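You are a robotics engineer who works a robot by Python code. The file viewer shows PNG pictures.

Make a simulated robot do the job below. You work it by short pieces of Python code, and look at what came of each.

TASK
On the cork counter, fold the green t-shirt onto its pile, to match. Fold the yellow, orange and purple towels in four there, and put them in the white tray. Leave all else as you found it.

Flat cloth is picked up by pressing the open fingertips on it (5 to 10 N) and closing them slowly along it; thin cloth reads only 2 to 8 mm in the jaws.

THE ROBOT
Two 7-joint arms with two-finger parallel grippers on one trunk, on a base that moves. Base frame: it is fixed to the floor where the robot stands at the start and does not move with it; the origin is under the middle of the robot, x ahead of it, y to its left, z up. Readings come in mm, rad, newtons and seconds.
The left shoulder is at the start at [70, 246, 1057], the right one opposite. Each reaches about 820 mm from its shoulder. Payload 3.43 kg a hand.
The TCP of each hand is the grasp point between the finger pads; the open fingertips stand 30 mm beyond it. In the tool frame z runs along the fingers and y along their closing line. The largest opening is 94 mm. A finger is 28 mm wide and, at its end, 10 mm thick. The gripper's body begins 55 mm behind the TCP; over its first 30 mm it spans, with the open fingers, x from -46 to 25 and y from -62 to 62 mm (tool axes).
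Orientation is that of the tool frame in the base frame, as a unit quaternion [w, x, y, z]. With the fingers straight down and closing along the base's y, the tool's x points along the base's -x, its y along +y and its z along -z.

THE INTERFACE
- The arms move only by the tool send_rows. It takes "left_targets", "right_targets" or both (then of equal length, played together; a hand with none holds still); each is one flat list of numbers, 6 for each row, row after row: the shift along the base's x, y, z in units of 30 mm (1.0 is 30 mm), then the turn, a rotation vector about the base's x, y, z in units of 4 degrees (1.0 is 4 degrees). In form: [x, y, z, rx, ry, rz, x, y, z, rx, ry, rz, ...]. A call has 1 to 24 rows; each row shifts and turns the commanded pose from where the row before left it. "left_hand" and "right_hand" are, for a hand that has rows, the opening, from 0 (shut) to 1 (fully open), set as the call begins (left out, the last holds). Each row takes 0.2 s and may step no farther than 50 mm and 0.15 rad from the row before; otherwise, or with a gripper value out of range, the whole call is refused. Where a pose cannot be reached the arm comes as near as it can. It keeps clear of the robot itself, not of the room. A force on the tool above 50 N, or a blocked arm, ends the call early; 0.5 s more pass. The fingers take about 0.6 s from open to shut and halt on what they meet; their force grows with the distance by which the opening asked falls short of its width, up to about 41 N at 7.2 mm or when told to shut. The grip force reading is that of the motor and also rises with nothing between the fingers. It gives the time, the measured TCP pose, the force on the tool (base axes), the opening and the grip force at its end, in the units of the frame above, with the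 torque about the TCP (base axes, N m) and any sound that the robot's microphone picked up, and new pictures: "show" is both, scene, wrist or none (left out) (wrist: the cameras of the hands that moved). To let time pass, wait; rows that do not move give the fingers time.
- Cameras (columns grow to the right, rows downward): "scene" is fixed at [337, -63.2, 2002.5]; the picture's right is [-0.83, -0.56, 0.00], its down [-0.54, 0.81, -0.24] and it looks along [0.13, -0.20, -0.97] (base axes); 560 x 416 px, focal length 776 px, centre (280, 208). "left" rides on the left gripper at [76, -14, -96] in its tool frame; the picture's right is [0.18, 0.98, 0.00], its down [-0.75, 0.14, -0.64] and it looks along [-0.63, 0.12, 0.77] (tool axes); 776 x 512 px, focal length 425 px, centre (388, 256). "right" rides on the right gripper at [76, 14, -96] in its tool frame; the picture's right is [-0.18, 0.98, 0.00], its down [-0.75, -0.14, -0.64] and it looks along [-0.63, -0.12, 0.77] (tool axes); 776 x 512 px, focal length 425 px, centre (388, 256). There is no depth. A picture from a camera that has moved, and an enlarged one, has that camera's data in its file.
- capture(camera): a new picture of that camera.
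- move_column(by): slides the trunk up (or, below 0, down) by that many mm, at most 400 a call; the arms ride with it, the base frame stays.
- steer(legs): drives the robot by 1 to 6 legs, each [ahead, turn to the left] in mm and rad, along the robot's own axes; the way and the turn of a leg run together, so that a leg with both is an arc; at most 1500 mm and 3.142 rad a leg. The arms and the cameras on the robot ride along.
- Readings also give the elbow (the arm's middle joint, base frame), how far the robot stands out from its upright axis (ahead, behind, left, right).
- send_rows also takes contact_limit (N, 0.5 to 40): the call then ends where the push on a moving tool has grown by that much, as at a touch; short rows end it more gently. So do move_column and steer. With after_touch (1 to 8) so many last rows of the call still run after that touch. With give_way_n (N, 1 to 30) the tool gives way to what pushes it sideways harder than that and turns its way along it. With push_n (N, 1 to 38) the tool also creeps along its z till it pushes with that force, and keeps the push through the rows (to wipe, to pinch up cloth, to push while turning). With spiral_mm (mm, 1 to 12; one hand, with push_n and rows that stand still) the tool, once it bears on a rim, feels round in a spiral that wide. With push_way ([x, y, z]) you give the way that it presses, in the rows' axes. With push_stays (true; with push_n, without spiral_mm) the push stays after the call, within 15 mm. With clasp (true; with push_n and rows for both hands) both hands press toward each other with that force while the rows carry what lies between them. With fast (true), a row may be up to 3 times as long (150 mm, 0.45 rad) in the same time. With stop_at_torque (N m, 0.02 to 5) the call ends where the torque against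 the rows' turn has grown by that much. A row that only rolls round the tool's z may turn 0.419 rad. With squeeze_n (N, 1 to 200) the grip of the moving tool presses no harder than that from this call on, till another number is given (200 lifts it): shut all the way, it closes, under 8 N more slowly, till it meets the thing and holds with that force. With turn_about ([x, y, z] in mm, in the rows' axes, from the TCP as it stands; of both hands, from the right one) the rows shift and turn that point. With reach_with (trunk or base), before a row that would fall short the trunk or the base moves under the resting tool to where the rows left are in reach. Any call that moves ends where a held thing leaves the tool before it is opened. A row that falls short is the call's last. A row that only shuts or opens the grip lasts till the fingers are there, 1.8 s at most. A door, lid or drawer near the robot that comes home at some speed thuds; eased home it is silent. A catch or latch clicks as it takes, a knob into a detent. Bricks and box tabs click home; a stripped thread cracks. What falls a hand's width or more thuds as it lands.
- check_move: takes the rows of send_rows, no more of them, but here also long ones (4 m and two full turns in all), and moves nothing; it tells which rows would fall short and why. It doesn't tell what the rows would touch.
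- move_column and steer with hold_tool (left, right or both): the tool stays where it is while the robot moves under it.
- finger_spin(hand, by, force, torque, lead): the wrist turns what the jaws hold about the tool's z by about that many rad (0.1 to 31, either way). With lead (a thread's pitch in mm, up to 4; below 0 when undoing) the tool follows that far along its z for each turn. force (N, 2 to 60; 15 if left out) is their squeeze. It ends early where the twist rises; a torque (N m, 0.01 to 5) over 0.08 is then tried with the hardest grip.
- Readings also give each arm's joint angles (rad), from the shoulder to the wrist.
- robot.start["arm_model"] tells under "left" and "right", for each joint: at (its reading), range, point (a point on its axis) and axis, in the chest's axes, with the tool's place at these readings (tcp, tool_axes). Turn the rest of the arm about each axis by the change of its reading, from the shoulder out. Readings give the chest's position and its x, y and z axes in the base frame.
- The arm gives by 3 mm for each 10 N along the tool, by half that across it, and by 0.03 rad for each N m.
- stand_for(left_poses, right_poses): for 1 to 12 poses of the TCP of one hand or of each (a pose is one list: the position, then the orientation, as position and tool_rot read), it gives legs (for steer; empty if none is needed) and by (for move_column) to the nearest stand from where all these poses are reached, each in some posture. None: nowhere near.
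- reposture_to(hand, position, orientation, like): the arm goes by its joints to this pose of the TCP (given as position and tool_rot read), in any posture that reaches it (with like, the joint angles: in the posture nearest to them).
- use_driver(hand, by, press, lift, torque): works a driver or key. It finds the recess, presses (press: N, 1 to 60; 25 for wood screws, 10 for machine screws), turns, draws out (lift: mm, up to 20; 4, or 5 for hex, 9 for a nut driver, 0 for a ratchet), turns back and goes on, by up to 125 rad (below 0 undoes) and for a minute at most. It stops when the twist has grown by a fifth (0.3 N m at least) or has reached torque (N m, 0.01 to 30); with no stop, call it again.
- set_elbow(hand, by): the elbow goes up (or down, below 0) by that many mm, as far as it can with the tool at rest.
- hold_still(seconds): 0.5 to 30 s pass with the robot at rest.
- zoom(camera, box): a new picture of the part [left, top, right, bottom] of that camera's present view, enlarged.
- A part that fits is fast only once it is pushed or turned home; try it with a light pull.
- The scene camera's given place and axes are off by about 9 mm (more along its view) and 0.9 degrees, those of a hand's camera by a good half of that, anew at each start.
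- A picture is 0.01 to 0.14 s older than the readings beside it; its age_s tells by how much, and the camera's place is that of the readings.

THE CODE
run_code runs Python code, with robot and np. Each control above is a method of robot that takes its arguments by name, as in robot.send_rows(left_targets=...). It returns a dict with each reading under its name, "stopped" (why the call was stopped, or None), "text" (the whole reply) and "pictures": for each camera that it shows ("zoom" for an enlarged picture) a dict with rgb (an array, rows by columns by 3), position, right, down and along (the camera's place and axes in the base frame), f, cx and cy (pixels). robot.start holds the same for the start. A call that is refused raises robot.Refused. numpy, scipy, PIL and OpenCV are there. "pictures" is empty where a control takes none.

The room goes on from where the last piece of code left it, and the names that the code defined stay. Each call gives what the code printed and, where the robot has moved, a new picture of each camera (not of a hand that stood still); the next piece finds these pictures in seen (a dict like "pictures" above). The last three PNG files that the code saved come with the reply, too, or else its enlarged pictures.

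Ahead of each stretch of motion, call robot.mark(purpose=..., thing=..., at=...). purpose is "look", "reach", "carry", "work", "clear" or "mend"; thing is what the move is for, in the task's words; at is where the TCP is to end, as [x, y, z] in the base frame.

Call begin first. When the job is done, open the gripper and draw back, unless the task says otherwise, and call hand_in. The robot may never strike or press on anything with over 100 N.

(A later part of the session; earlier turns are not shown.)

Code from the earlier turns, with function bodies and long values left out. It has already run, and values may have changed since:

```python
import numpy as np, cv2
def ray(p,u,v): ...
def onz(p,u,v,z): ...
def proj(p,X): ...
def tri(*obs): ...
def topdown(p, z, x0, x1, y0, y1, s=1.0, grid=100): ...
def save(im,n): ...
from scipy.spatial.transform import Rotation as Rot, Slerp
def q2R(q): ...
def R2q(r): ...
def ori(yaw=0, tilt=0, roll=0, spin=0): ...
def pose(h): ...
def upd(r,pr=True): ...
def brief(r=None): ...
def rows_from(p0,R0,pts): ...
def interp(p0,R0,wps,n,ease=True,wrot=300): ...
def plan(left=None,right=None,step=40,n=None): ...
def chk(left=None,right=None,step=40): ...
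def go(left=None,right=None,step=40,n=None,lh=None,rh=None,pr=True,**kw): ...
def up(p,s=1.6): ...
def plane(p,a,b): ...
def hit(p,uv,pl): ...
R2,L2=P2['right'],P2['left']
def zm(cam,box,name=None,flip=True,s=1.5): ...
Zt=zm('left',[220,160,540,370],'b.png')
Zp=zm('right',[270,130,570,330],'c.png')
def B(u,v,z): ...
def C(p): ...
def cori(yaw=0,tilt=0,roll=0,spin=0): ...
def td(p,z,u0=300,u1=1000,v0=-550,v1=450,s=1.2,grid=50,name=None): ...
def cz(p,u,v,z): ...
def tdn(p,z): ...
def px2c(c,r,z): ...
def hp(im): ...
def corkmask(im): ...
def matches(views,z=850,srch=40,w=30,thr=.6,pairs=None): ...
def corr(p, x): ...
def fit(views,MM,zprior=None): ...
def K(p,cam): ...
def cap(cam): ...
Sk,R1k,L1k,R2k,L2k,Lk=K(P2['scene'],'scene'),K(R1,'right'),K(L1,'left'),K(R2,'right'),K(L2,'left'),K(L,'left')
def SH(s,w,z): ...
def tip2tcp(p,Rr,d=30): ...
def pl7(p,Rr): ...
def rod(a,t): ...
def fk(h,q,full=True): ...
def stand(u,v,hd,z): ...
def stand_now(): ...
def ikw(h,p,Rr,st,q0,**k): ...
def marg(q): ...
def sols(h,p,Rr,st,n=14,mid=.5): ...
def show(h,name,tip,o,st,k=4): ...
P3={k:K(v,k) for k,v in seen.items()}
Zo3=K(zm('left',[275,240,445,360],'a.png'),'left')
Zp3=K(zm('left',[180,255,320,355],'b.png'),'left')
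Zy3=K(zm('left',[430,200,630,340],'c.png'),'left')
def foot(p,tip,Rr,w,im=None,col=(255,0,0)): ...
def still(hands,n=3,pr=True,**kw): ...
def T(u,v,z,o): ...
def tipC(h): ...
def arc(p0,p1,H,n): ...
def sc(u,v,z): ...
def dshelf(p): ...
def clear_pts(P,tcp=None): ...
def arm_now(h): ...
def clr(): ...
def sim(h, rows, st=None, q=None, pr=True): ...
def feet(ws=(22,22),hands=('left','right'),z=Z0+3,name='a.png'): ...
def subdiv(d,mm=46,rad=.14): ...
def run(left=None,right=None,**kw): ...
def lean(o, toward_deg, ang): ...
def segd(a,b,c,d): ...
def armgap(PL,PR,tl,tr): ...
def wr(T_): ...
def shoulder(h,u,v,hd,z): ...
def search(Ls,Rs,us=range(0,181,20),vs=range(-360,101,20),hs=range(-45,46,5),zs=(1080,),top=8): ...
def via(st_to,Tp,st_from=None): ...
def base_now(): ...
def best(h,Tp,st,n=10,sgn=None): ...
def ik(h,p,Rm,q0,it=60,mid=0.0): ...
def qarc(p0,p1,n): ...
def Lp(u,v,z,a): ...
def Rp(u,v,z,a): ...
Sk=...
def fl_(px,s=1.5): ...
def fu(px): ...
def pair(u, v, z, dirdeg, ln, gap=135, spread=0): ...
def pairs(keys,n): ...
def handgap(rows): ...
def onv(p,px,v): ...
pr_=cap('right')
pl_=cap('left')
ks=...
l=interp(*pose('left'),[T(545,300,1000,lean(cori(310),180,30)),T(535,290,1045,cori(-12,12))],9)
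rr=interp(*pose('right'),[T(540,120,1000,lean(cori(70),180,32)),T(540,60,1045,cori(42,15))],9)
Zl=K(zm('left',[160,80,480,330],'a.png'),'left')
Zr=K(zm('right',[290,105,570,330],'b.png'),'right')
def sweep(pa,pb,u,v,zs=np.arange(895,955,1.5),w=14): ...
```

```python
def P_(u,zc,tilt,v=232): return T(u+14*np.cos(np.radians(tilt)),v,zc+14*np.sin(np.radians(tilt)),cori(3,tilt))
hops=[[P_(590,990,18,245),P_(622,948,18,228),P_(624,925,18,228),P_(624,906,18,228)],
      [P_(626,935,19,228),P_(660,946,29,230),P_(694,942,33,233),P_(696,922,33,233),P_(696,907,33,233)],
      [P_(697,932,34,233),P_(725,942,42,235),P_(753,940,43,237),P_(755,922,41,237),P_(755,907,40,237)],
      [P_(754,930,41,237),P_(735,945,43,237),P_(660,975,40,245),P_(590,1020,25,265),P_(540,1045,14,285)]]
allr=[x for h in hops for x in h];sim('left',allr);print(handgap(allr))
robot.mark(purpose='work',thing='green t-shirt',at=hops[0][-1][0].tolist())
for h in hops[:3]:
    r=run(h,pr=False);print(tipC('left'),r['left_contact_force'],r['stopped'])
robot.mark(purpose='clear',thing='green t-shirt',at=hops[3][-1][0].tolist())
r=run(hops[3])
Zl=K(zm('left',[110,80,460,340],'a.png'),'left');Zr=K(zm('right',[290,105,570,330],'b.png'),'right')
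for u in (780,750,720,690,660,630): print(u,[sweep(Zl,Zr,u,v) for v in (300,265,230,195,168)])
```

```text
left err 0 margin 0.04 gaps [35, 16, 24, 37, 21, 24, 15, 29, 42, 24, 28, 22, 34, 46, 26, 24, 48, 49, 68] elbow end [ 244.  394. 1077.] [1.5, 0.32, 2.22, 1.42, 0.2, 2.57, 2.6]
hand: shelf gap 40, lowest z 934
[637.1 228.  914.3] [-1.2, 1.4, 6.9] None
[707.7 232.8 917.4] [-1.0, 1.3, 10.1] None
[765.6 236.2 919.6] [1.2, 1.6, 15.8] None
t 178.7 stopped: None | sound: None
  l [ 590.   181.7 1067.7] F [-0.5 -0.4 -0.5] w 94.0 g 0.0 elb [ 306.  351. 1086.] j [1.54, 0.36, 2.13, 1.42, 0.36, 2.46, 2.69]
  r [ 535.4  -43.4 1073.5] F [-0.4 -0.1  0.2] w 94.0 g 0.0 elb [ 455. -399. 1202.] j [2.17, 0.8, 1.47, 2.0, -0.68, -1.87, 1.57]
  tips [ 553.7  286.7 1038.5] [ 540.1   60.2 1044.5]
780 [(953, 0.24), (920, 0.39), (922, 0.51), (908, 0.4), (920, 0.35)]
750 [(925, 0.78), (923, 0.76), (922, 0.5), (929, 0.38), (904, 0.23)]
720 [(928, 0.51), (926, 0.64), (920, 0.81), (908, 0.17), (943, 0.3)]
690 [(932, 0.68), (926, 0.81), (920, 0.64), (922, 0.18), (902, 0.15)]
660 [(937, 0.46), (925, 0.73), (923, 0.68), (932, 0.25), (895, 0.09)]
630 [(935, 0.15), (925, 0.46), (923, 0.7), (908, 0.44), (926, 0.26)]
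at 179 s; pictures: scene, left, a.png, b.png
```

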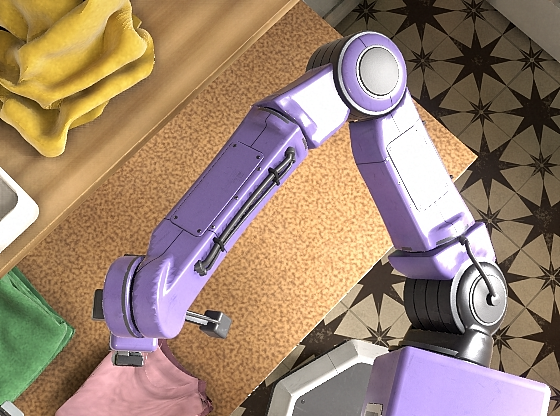

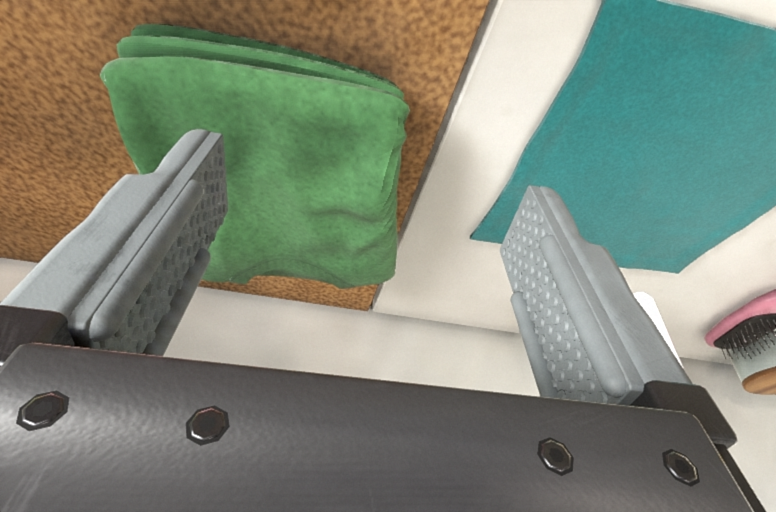

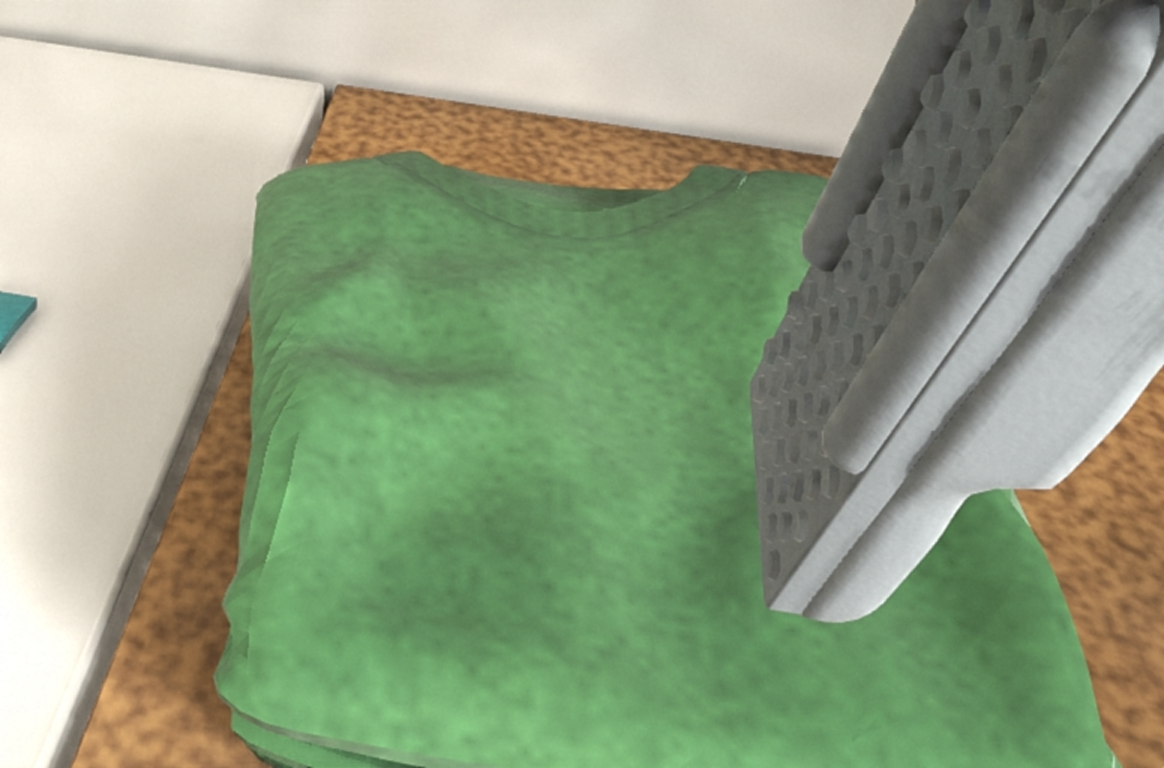

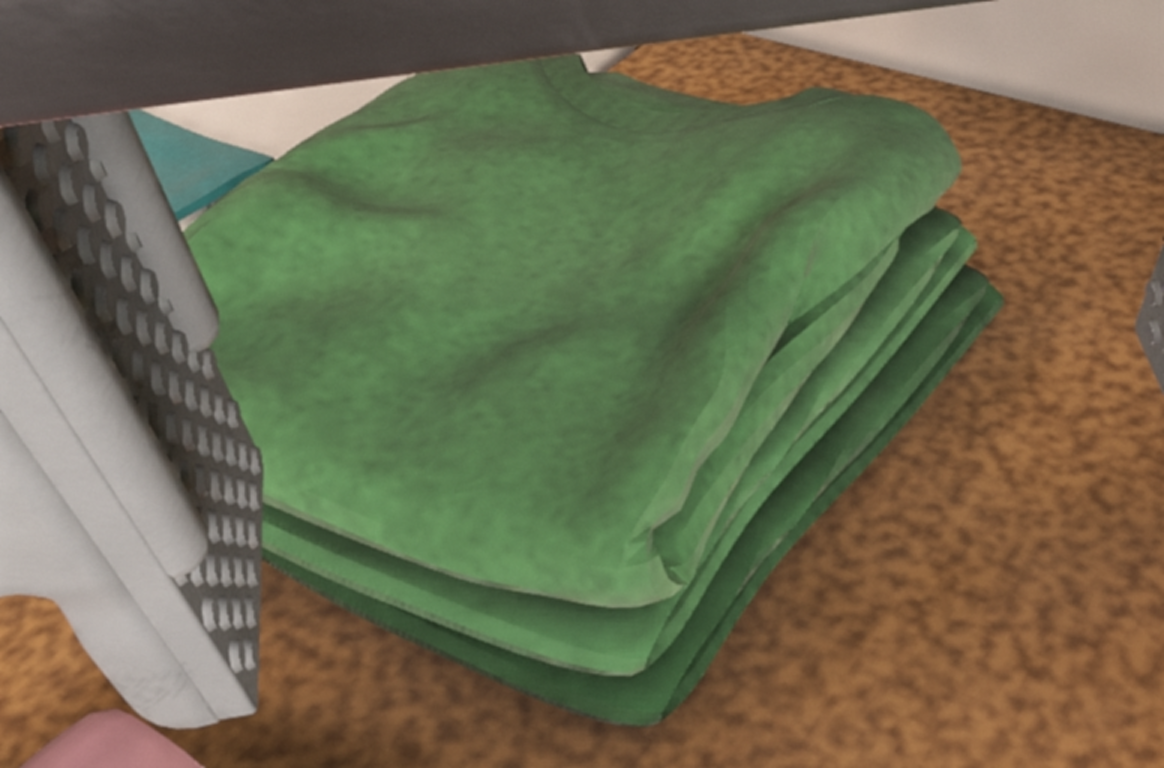

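```python
Ztk=K(Zt,'left');Zpk=K(Zp,'right');L3=P3['left']
def tc(*o):
    X,e=tri(*o);return C(X),e
print('tray front right rim',tc((Ztk,*fl_((1030,448))),(L3,650,190)) , tc((Ztk,*fl_((1022,452))),(L3,668,234)))
print('tray front right bottom',tc((Ztk,*fl_((985,611))),(L3,655,184),(Sk,36,222)))
for z in (1207,):
    for n,px in dict(frb=(985,611),flb=(140,465),brb=(975,287),blb=(365,203),shelf_edge=(600,575)).items(): print(n,cz(Ztk,*fl_(px),z))
for z in (1260,1270,1280):
    print(z,[cz(Ztk,*fl_(px),z)[:2] for px in [(1040,455),(100,300),(1012,175),(350,88)]])
ZS=1207
a=td(L3,ZS+10,600,950,-800,150,1.3);b=td(R2k,ZS+10,600,950,-800,150,1.3);save(np.vstack([a,b]),'a.png')
Zy0=K(robot.zoom(camera='scene',box=[0,0,170,170])['pictures']['zoom'],'scene');td(Zy0,ZS+15,620,900,-220,60,3.2,grid=25,name='b.png');
```

```text
tray front right rim (array([ 618.6,   36.7, 1258.2]), [23.3, 23.3]) (array([ 655.3,   42.8, 1260.5]), [1.3, 1.3])
tray front right bottom (array([ 646.6,   45.2, 1208. ]), [1.8, 3.1, 4.4])
frb [ 650.1   43.2 1207. ]
flb [ 646.6  326.8 1207. ]
brb [ 916.1   42.1 1207. ]
blb [ 909.3  335.5 1207. ]
shelf_edge [ 631.4  163.1 1207. ]
1260 [array([659. ,  37.2]), array([660.5, 344.4]), array([923.2,  36. ]), array([920.2, 347.3])]
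1270 [array([639.8,  40.3]), array([641.3, 333.8]), array([892.2,  39.1]), array([889.3, 336.5])]
1280 [array([620.6,  43.4]), array([622. , 323.2]), array([861.2,  42.3]), array([858.5, 325.8])]
at 179 s; pictures: a.png, b.png
```

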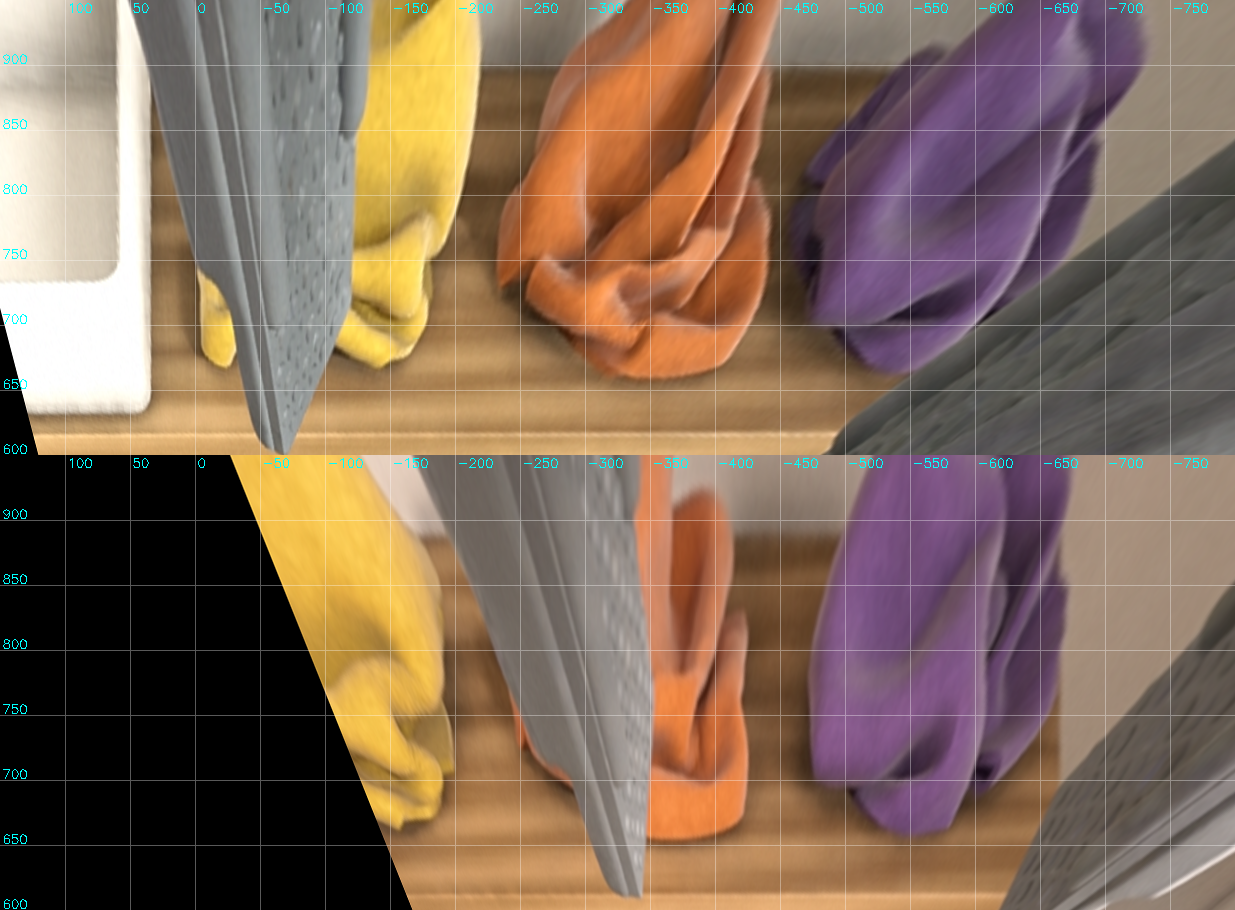

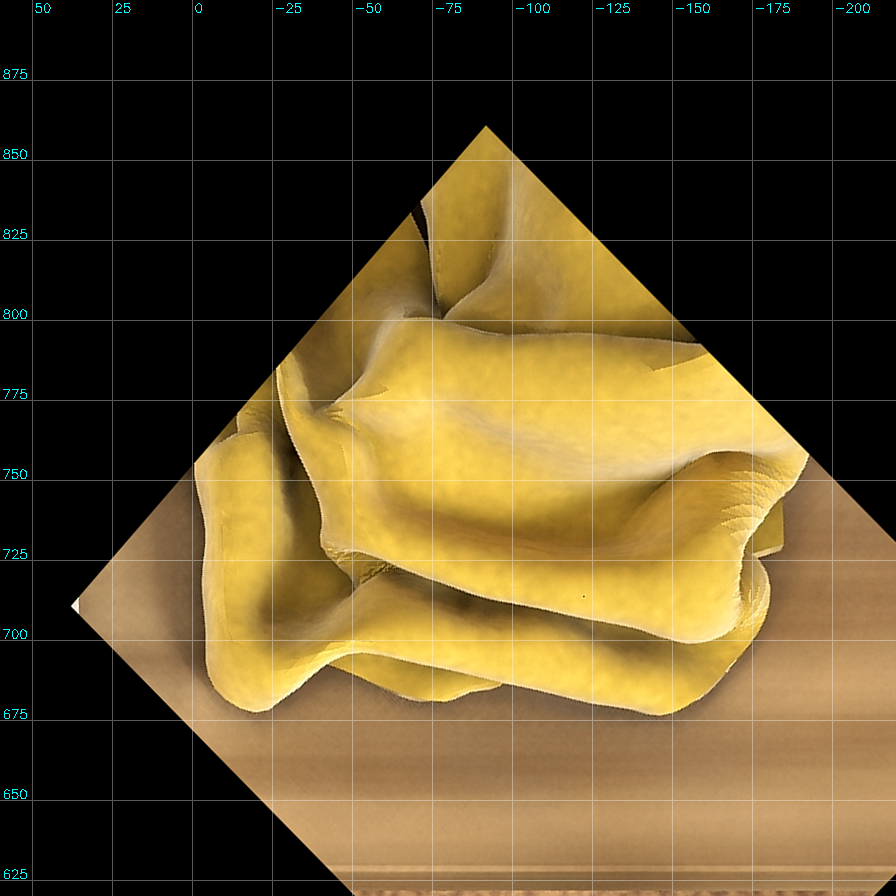

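```python
def sy(u,v): return proj(Zy0,B(u,v,ZS+15))
# crest of the yellow heap: rays from the left camera against the scene's view
for px in [(855,58),(760,135),(680,160)]:
    print(px,[cz(Zy3,*fl_(px),z).round().tolist() for z in (1255,1265,1275,1285)])
for uv in [(797,-100),(793,-155),(775,-65),(757,-165)]:
    print(uv,[cz(Zy0,*sy(*uv),z).round().tolist() for z in (1255,1270,1285)])
print('second ridge',tc((Zy3,*fl_((935,330))),(Zy0,*sy(757,-168))))
Zy2=cv2.resize(np.ascontiguousarray(R2['rgb'][70:240,640:776][::-1,::-1]),None,fx=5,fy=5,interpolation=cv2.INTER_CUBIC);save(Zy2,'a.png')
print('apex',tc((Zy3,*fl_((855,58))),(R2k,728,219)))
```

```text
(855, 58) [[887.0, -184.0, 1255.0], [859.0, -178.0, 1265.0], [831.0, -172.0, 1275.0], [804.0, -166.0, 1285.0]]
(760, 135) [[834.0, -147.0, 1255.0], [808.0, -143.0, 1265.0], [783.0, -138.0, 1275.0], [757.0, -134.0, 1285.0]]
(680, 160) [[821.0, -124.0, 1255.0], [796.0, -121.0, 1265.0], [771.0, -118.0, 1275.0], [746.0, -115.0, 1285.0]]
(797, -100) [[778.0, -96.0, 1255.0], [769.0, -94.0, 1270.0], [761.0, -92.0, 1285.0]]
(793, -155) [[774.0, -149.0, 1255.0], [765.0, -146.0, 1270.0], [757.0, -143.0, 1285.0]]
(775, -65) [[757.0, -62.0, 1255.0], [749.0, -61.0, 1270.0], [740.0, -60.0, 1285.0]]
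(757, -165) [[740.0, -158.0, 1255.0], [732.0, -155.0, 1270.0], [724.0, -152.0, 1285.0]]
second ridge (array([ 750.2, -168.4, 1234.3]), [3.0, 3.0])
apex (array([ 780.9, -161.2, 1292.1]), [1.0, 1.0])
at 179 s; pictures: a.png
```

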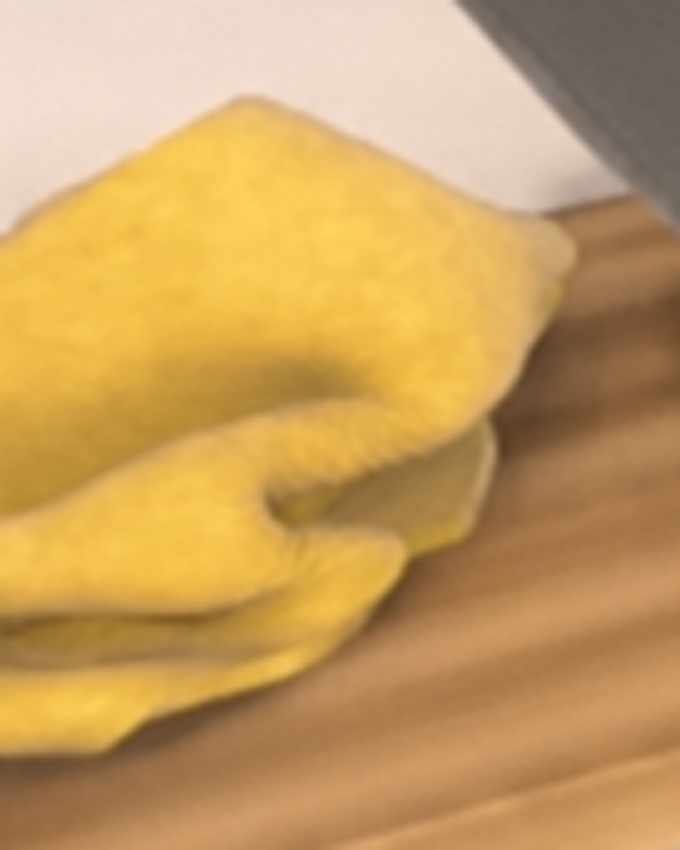

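```python
def axes(fing,close,camside):
    # tool orientation from finger direction and closing direction (counter frame); camside: rough direction of the camera (tool +x)
    z=B(*fing);z=z/np.linalg.norm(z);y=B(*close);y=y-z*(y@z);y/=np.linalg.norm(y);x=np.cross(y,z)
    if x@B(*camside)<0: x,y=-x,-y
    return Rot.from_matrix(np.array([x,y,z]).T)
robot.mark(purpose='reach',thing='yellow towel',at=B(748,-108,1290).tolist())
r=upd(robot.move_column(by=175));clr();print(base_now(),tipC('left'),tipC('right'),r['trunk travel left (down, up)'])
bn=base_now();stY=stand(bn[0],bn[1],-15,bn[3])
oY=lean(cori(85),160,30)
l=interp(*pose('left'),[T(530,290,1300,cori(30,15)),via(stY,T(690,-95,1350,oY))],12)
oV=axes((.6,.8,-.25),(0,0,1),(1,-1,0))
print(best('right',T(420,-300,1190,oV),stY,sgn=-1));oV2=axes((.6,.8,-.25),(0,0,1),(-1,1,0));print(best('right',T(420,-300,1190,oV2),stY,sgn=-1))
oV3=axes((.6,.8,-.25),(.8,-.6,0),(0,0,-1));print(best('right',T(420,-300,1190,oV3),stY,sgn=-1))
ql=sim('left',l);print(handgap(l));sim('left',interp(*T(690,-95,1350,oY),[T(762,-112,1262,oY)],4),stY,ql);
```

```text
t 181.3 stopped: None | sound: None
  l [ 590.7  181.1 1242.4] F [-0.5  0.1  0. ] w 94.0 g 0.1 elb [ 307.  350. 1260.] j [1.54, 0.35, 2.13, 1.42, 0.35, 2.47, 2.69]
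  r [ 536.1  -43.3 1248. ] F [ 0.1 -0.4  0.3] w 94.0 g 0.0 elb [ 456. -398. 1375.] j [2.16, 0.8, 1.48, 2.0, -0.68, -1.88, 1.57]
   left elbow [ 239.  400. 1260.] wrist [ 505.  283. 1428.] shelf gap [342. 202. 152.]
   right elbow [ 521. -308. 1375.] wrist [ 498.   22. 1432.] shelf gap [145. 148. 161.]
(np.float64(87.46522774171484), np.float64(-52.13371208814847), np.float64(28.878781836995703), np.float64(1253.4)) [ 554.5  286.2 1213.2] [ 540.8   60.4 1219. ] [-833.0, 7.0]
('0.02', [2.3, 1.9, 0.9, 2.5, -0.6, -0.8, -2.3], [-25.0, -567.0, 1191.0], 258)
('0.02', [1.8, 1.8, 1.3, 2.5, -0.4, -0.7, 0.6], [-28.0, -573.0, 1232.0], 258)
('0.02', [1.8, 1.8, 1.3, 2.5, -0.4, -0.7, -0.9], [-28.0, -573.0, 1232.0], 258)
left err 496 margin 0.0 gaps [171, 207, 238, 243, 248, 255, 264, 275, 288, 302, 316, 323] elbow end [ 242.  340. 1392.] [2.03, 0.17, 1.99, 0.9, -0.66, 2.86, 3.0]
hand: shelf gap 127, lowest z 1309
left err 2160 margin 0.0 gaps [169, 360, 360, 360] elbow end [  17.  363. 1329.] [1.21, 2.57, -1.01, 0.03, -2.49, 2.64, 3.0]
at 181 s; pictures: scene, right, left
```

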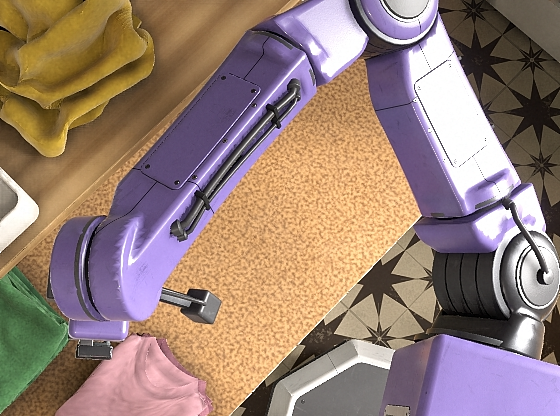

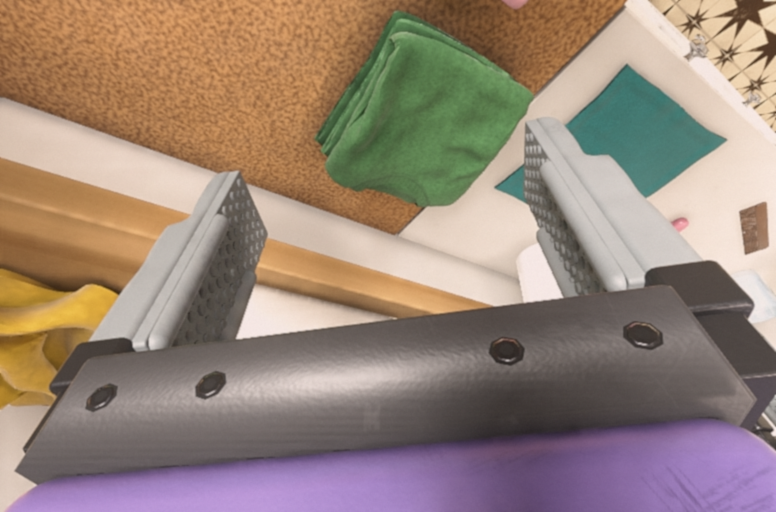

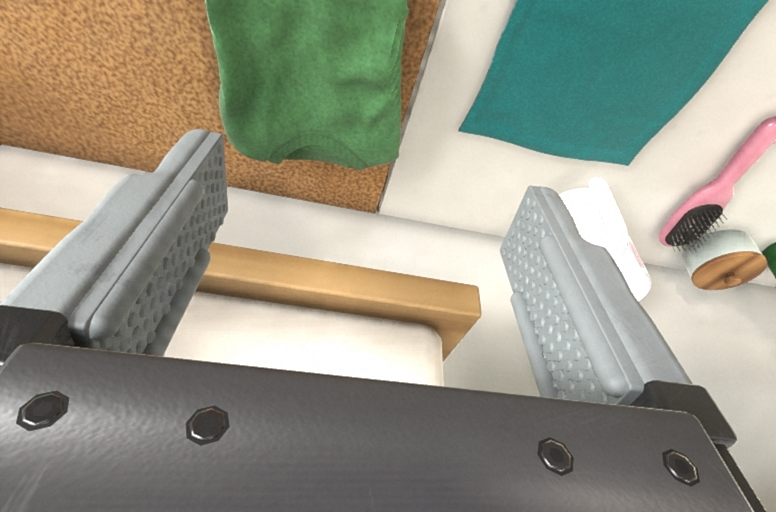

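```python
import inspect
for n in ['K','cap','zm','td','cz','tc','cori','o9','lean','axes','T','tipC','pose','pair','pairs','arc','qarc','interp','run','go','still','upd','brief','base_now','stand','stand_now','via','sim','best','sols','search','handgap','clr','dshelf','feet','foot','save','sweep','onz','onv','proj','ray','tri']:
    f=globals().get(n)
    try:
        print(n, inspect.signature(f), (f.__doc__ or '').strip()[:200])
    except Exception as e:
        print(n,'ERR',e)
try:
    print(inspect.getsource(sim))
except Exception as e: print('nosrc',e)
s=cap('scene'); l=cap('left'); r_=cap('right')
from PIL import Image
Image.fromarray(s['rgb']).resize((1120,832)).save('/tmp/s.png')
Image.fromarray(l['rgb']).save('/tmp/l.png')
Image.fromarray(r_['rgb']).save('/tmp/r.png')
print(base_now(), tipC('left'), tipC('right'))
```

```text
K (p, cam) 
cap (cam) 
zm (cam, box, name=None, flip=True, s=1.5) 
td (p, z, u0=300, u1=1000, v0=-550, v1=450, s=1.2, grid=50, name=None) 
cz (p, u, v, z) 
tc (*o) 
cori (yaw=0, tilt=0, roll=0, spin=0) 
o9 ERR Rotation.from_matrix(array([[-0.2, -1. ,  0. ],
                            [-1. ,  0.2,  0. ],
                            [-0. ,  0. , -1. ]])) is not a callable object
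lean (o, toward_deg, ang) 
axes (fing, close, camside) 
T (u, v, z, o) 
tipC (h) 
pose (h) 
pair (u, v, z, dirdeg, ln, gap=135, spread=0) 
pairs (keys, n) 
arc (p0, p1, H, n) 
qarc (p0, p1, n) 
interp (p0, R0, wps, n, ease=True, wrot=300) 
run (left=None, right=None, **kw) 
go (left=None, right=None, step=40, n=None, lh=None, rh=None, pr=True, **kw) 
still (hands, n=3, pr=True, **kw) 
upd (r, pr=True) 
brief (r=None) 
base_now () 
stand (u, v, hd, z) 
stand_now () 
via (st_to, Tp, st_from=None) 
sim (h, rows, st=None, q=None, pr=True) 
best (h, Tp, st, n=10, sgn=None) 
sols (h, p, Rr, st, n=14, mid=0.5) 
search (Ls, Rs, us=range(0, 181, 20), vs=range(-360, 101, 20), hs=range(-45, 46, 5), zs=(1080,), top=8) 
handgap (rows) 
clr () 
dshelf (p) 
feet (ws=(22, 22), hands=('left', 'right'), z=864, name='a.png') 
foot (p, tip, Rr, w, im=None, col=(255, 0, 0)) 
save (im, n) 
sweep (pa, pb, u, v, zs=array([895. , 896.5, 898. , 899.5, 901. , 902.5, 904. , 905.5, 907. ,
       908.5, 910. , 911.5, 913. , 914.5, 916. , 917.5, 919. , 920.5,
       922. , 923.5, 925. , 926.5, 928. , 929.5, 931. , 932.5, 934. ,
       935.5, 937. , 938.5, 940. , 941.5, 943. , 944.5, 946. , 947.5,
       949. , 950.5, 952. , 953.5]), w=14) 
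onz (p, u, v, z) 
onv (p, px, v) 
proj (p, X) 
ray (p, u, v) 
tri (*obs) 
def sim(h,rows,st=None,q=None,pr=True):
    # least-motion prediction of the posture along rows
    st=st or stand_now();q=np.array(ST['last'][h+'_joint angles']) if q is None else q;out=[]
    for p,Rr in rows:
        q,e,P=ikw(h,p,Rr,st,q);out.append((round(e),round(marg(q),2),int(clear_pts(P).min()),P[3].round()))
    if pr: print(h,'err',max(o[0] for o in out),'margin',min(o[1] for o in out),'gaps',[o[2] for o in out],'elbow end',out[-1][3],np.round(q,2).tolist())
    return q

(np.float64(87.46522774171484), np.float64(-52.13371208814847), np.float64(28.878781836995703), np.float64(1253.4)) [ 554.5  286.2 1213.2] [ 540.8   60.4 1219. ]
at 181 s; pictures: s.png, l.png, r.png
```

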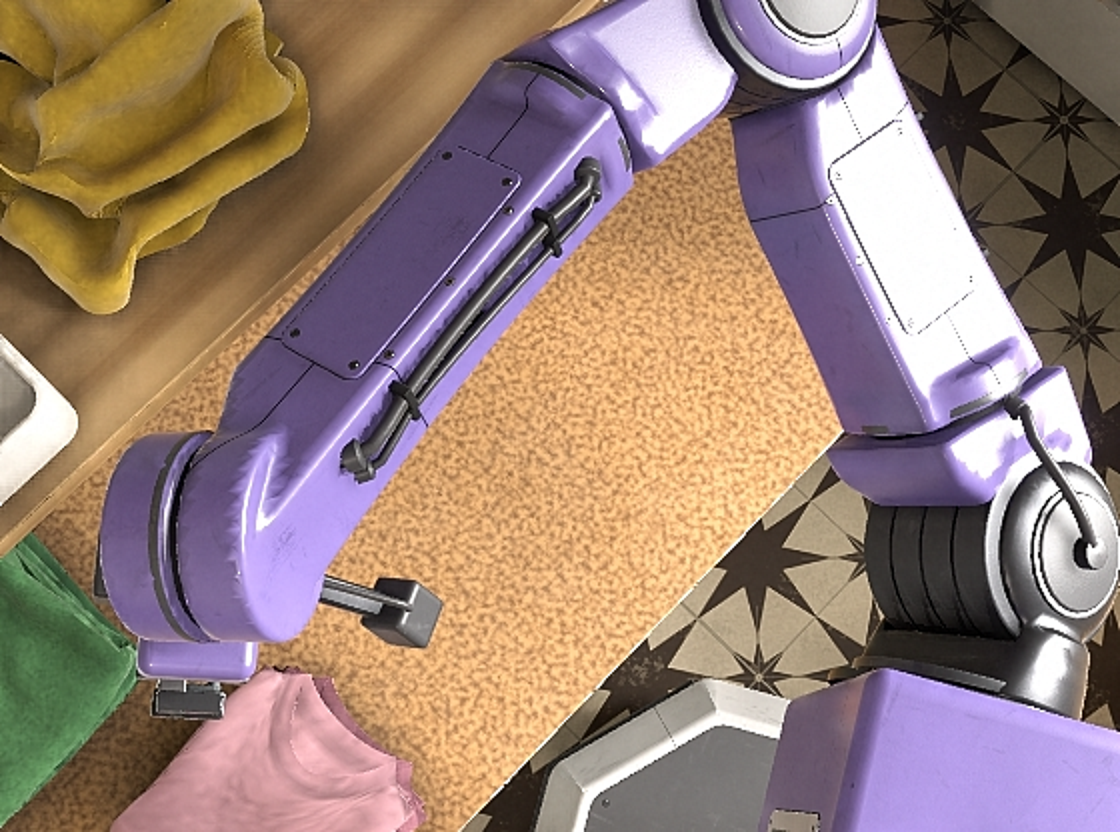

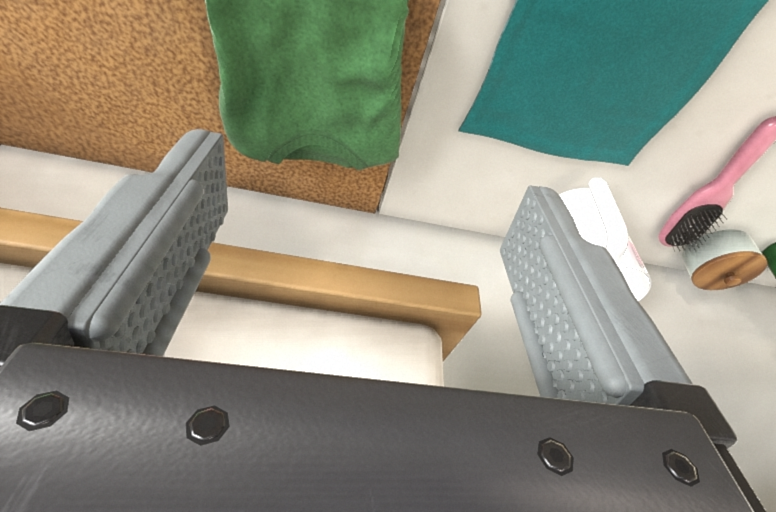

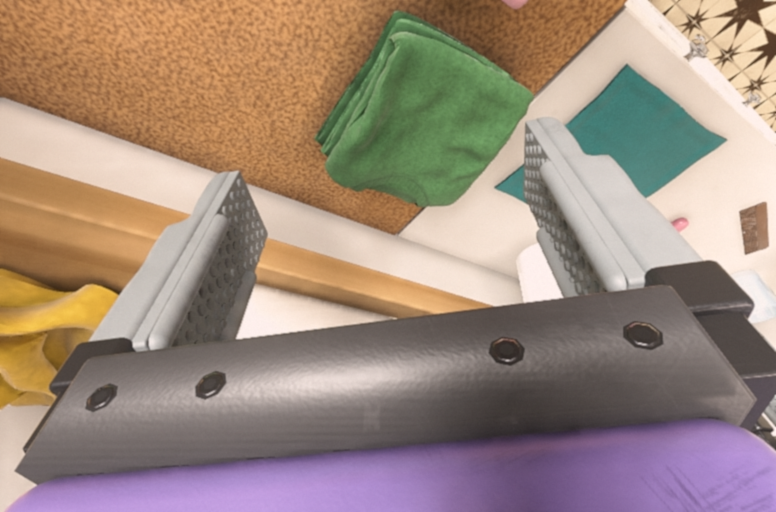

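```python
def sv(p,n,s=1.5): save(up(p,s),n)
sv(Zy3,'a.png');sv(Zo3,'b.png');sv(Zp3,'c.png')
```

```text
at 181 s; pictures: a.png, b.png, c.png
```

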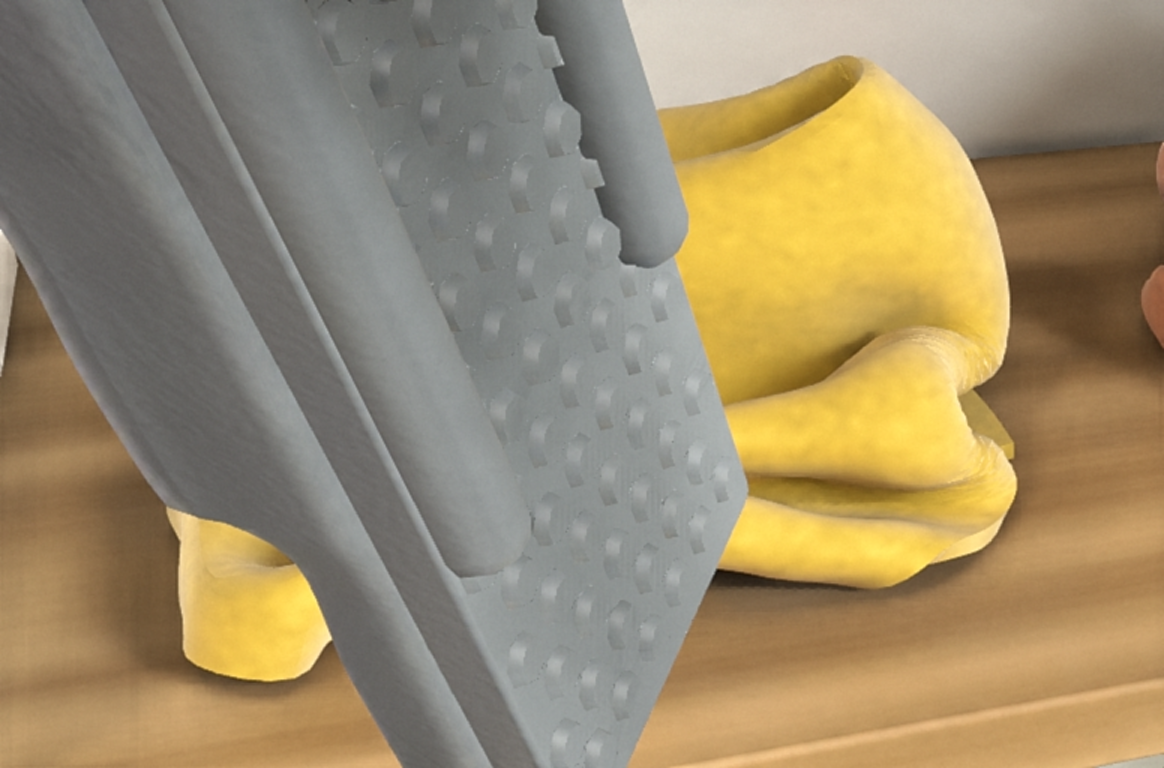

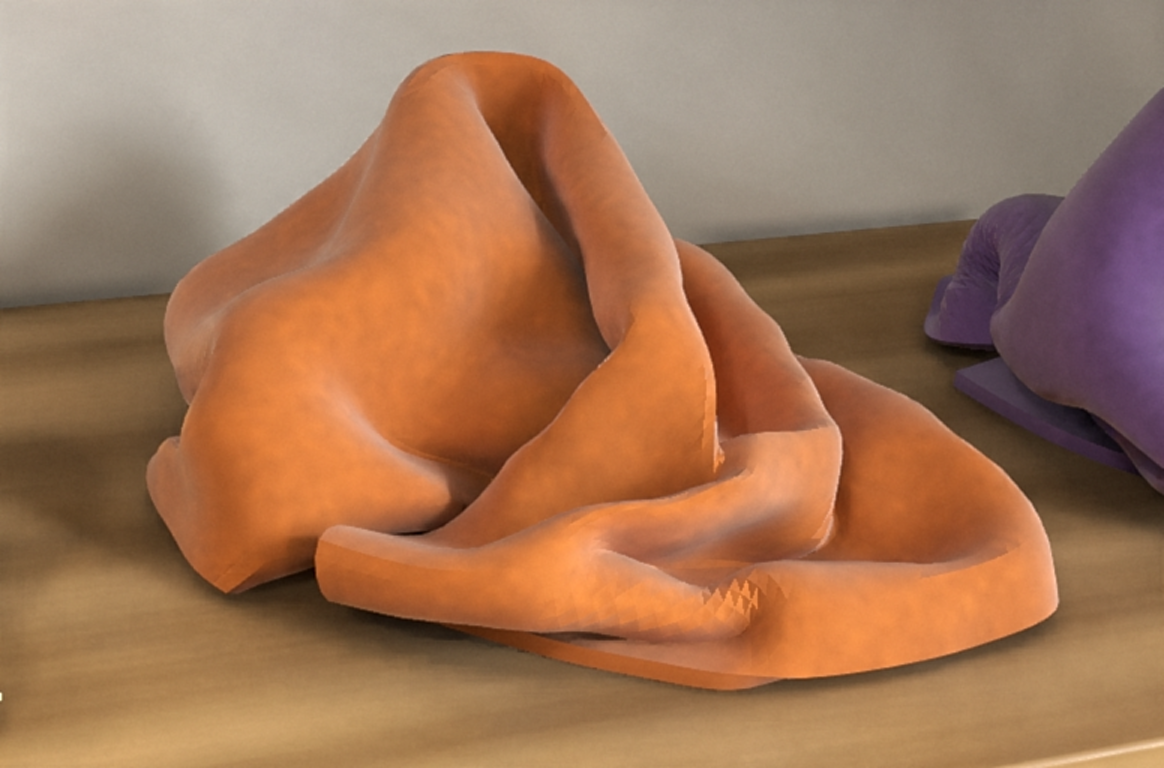

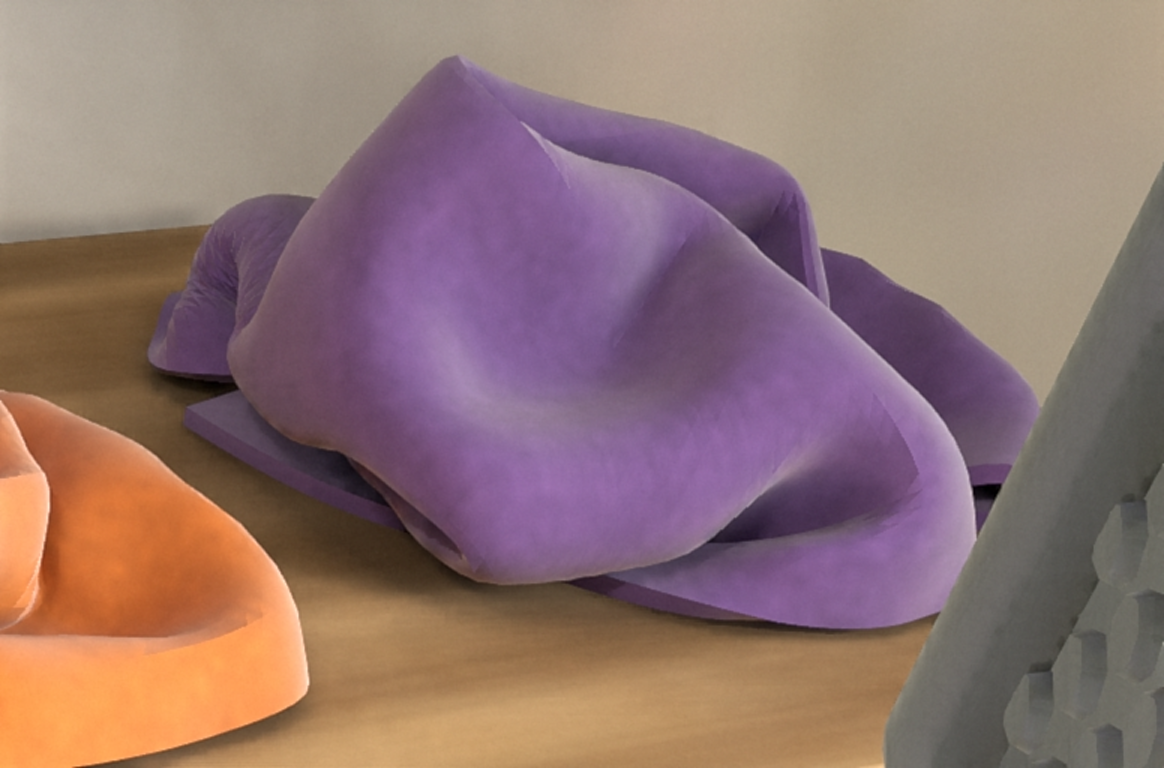

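```python
z=K(zm('scene',[0,0,200,170],None),'scene')
td(z,1255,620,930,-260,80,3,50,'a.png')
stW=stand(87.5,-52,-15,1253)
for yaw,ln,tow in ((-95,30,170),(-100,35,165),(-105,40,160)):
    oY=lean(cori(yaw),tow,ln)
    G=T(762,-112,1262,oY); ax=oY.apply([0,0,1])
    Pre=(G[0]-ax*100,oY)
    rows=interp(*pose('left'),[via(stW,Pre)],14)
    q=sim('left',rows); print(handgap(rows))
    q=sim('left',interp(*Pre,[G],4),stW,q)
    H=T(480,-130,1400,lean(cori(-100),110,35))
    q=sim('left',interp(*G,[T(720,-112,1450,oY),H],12),stW,q)
clr()
```

```text
left err 0 margin 0.35 gaps [156, 164, 172, 180, 188, 197, 205, 214, 222, 230, 239, 247, 256, 260] elbow end [ 218.  391. 1363.] [1.94, 0.37, 1.9, 1.24, 0.48, 2.28, 1.72]
hand: shelf gap 113, lowest z 1294
left err 0 margin 0.61 gaps [146, 129, 114, 107] elbow end [ 505.  171. 1308.] [1.73, 0.36, 1.93, 1.23, 0.44, 2.09, 1.8]
left err 0 margin 0.22 gaps [117, 139, 163, 190, 221, 224, 207, 189, 169, 149, 137, 136] elbow end [ 493.  216. 1340.] [1.82, 0.49, 2.34, 1.82, 0.93, 2.28, 2.29]
left err 0 margin 0.35 gaps [156, 164, 172, 181, 189, 198, 206, 214, 222, 231, 239, 247, 255, 259] elbow end [ 203.  413. 1344.] [1.87, 0.46, 1.97, 1.43, 0.47, 2.21, 1.75]
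hand: shelf gap 114, lowest z 1293
left err 0 margin 0.59 gaps [130, 115, 103, 96] elbow end [ 506.  190. 1293.] [1.67, 0.43, 1.98, 1.36, 0.42, 2.0, 1.81]
left err 0 margin 0.22 gaps [105, 125, 147, 172, 200, 207, 194, 180, 164, 146, 136, 137] elbow end [ 492.  216. 1340.] [1.83, 0.49, 2.34, 1.82, 0.94, 2.28, 2.29]
left err 0 margin 0.35 gaps [156, 164, 173, 182, 190, 198, 207, 215, 223, 231, 239, 247, 255, 259] elbow end [ 187.  433. 1322.] [1.79, 0.56, 2.04, 1.59, 0.47, 2.13, 1.77]
hand: shelf gap 114, lowest z 1292
left err 0 margin 0.53 gaps [115, 103, 93, 88] elbow end [ 506.  208. 1276.] [1.61, 0.49, 2.03, 1.47, 0.41, 1.91, 1.81]
left err 0 margin 0.22 gaps [95, 111, 131, 154, 180, 189, 181, 170, 158, 144, 136, 137] elbow end [ 492.  217. 1340.] [1.83, 0.49, 2.34, 1.82, 0.94, 2.28, 2.29]
   left elbow [ 239.  400. 1260.] wrist [ 505.  283. 1428.] shelf gap [342. 202. 152.]
   right elbow [ 521. -308. 1375.] wrist [ 498.   22. 1432.] shelf gap [145. 148. 161.]
at 181 s; pictures: a.png
```

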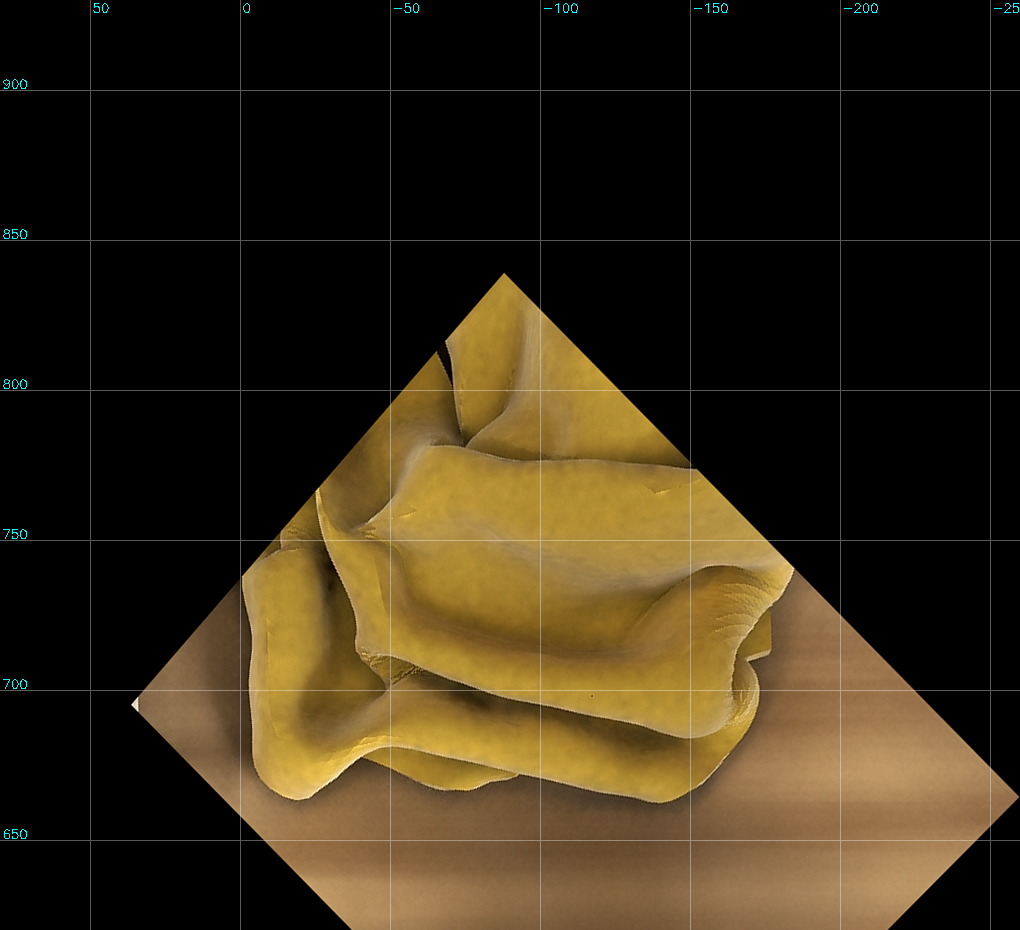

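```python
oY=lean(cori(-97),168,28)
GY=T(762,-112,1262,oY); ax=oY.apply([0,0,1])
Pre=(GY[0]-ax*95,oY)
robot.mark(purpose='reach',thing='yellow towel',at=GY[0].round().tolist())
P1=via(stW,Pre)
mid=(pose('left')[0]+B(0,15,70),pose('left')[1])
rows=interp(*pose('left'),[P1],14)
print(handgap(rows),[C(r[0]).round() for r in rows[::3]])
if run(rows,check=True):
    run(rows,lh=60/94)
    r=robot.steer(legs=[[0,np.radians(-15-base_now()[2])]]);upd(r)
    print(base_now(),tipC('left'),tipC('right'));clr()
```

```text
hand: shelf gap 113, lowest z 1294 [array([ 549.,  288., 1248.]), array([ 553.,  301., 1278.]), array([ 557.,  313., 1307.]), array([ 561.,  326., 1337.]), array([ 565.,  339., 1367.])]
14 every row is in reach
t 184.6 stopped: None | sound: None
  l [ 617.8  232.3 1372.7] F [-1.2  0.9 -1.3] w 60.0 g 0.1 elb [ 287.  341. 1364.] j [1.94, 0.36, 1.9, 1.19, 0.51, 2.28, 1.66]
  r [ 535.7  -43.6 1248.6] F [-0.2 -0.3  0.4] w 94.0 g 0.0 elb [ 456. -399. 1375.] j [2.16, 0.8, 1.48, 2.0, -0.68, -1.88, 1.57]
  tips [ 577.   348.5 1346.2] [ 540.5   60.1 1219.6]
t 187.2 stopped: None | sound: None
  l [ 676.7 -220.7 1372.3] F [-0.1  0.3 -0.6] w 60.0 g 0.0 elb [ 509.   85. 1364.] j [1.94, 0.36, 1.9, 1.19, 0.51, 2.27, 1.66]
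  r [ 427.4 -364.5 1248.3] F [-0.4 -0.1  0.4] w 94.0 g 0.1 elb [ 125. -569. 1375.] j [2.16, 0.8, 1.47, 2.0, -0.68, -1.88, 1.57]
(np.float64(87.53431385538313), np.float64(-51.40898654775527), np.float64(-14.486433204779875), np.float64(1253.4)) [ 719.4  -96.5 1345.8] [ 494.6 -280.7 1219.4]
   left elbow [ 486.  177. 1364.] wrist [ 618.  -76. 1540.] shelf gap [158. 161. 234.]
   right elbow [ 227. -535. 1376.] wrist [ 437. -280. 1432.] shelf gap [384. 245. 199.]
at 187 s; pictures: scene, right, left
```

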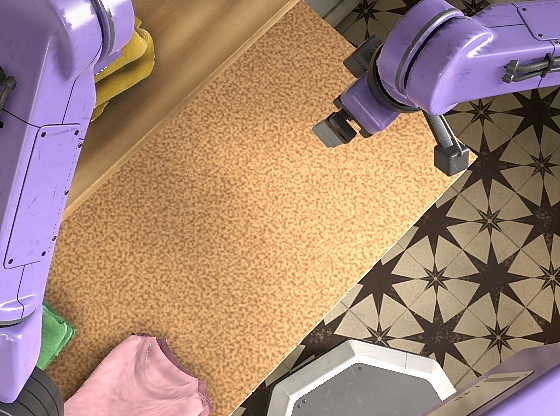

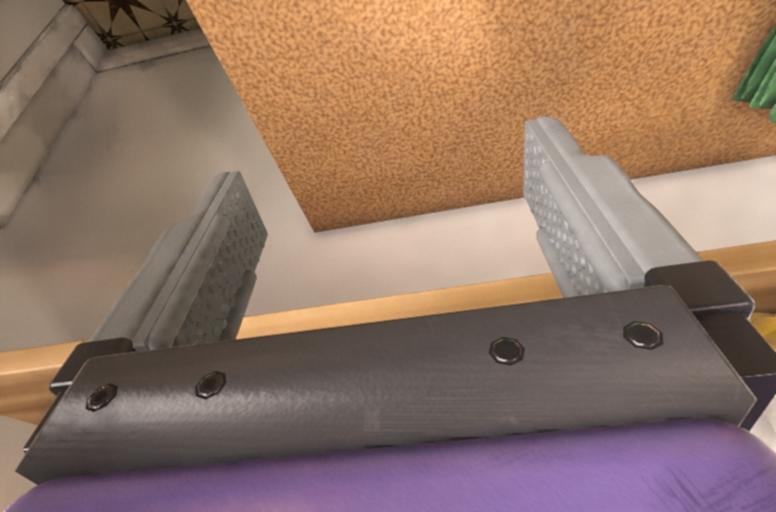

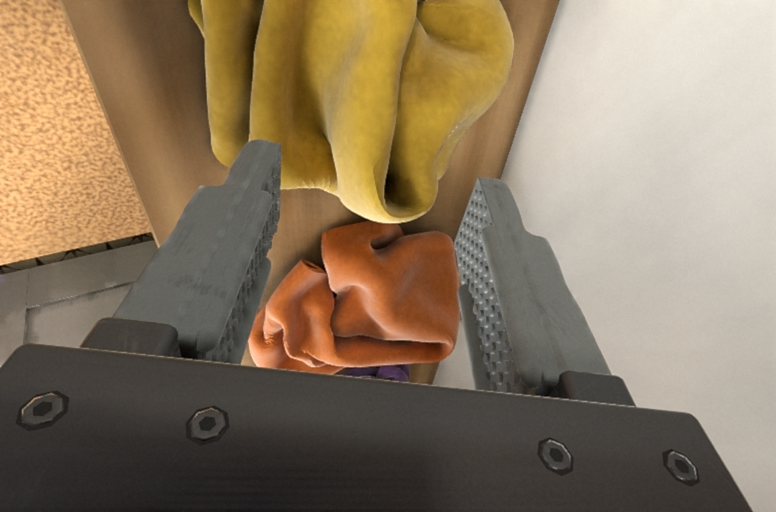

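```python
Ly=K(seen['left'],'left')
Zy4=K(zm('left',[150,0,560,270],None),'left')
Zo4=K(zm('left',[230,210,490,390],'b.png'),'left')
im=Zy4['rgb'].copy()
for v_ in (-112,):
  for w in (60,10):
    foot(Zy4,B(764,v_,1258),oY,w,im)
for X in ((765,-93,1277),(781,-161,1292)):
    cv2.circle(im,tuple(int(a) for a in proj(Zy4,B(*X))),4,(0,0,255),-1)
save(cv2.resize(im,None,fx=1.5,fy=1.5),'a.png')
```

```text
at 187 s; pictures: b.png, a.png
```

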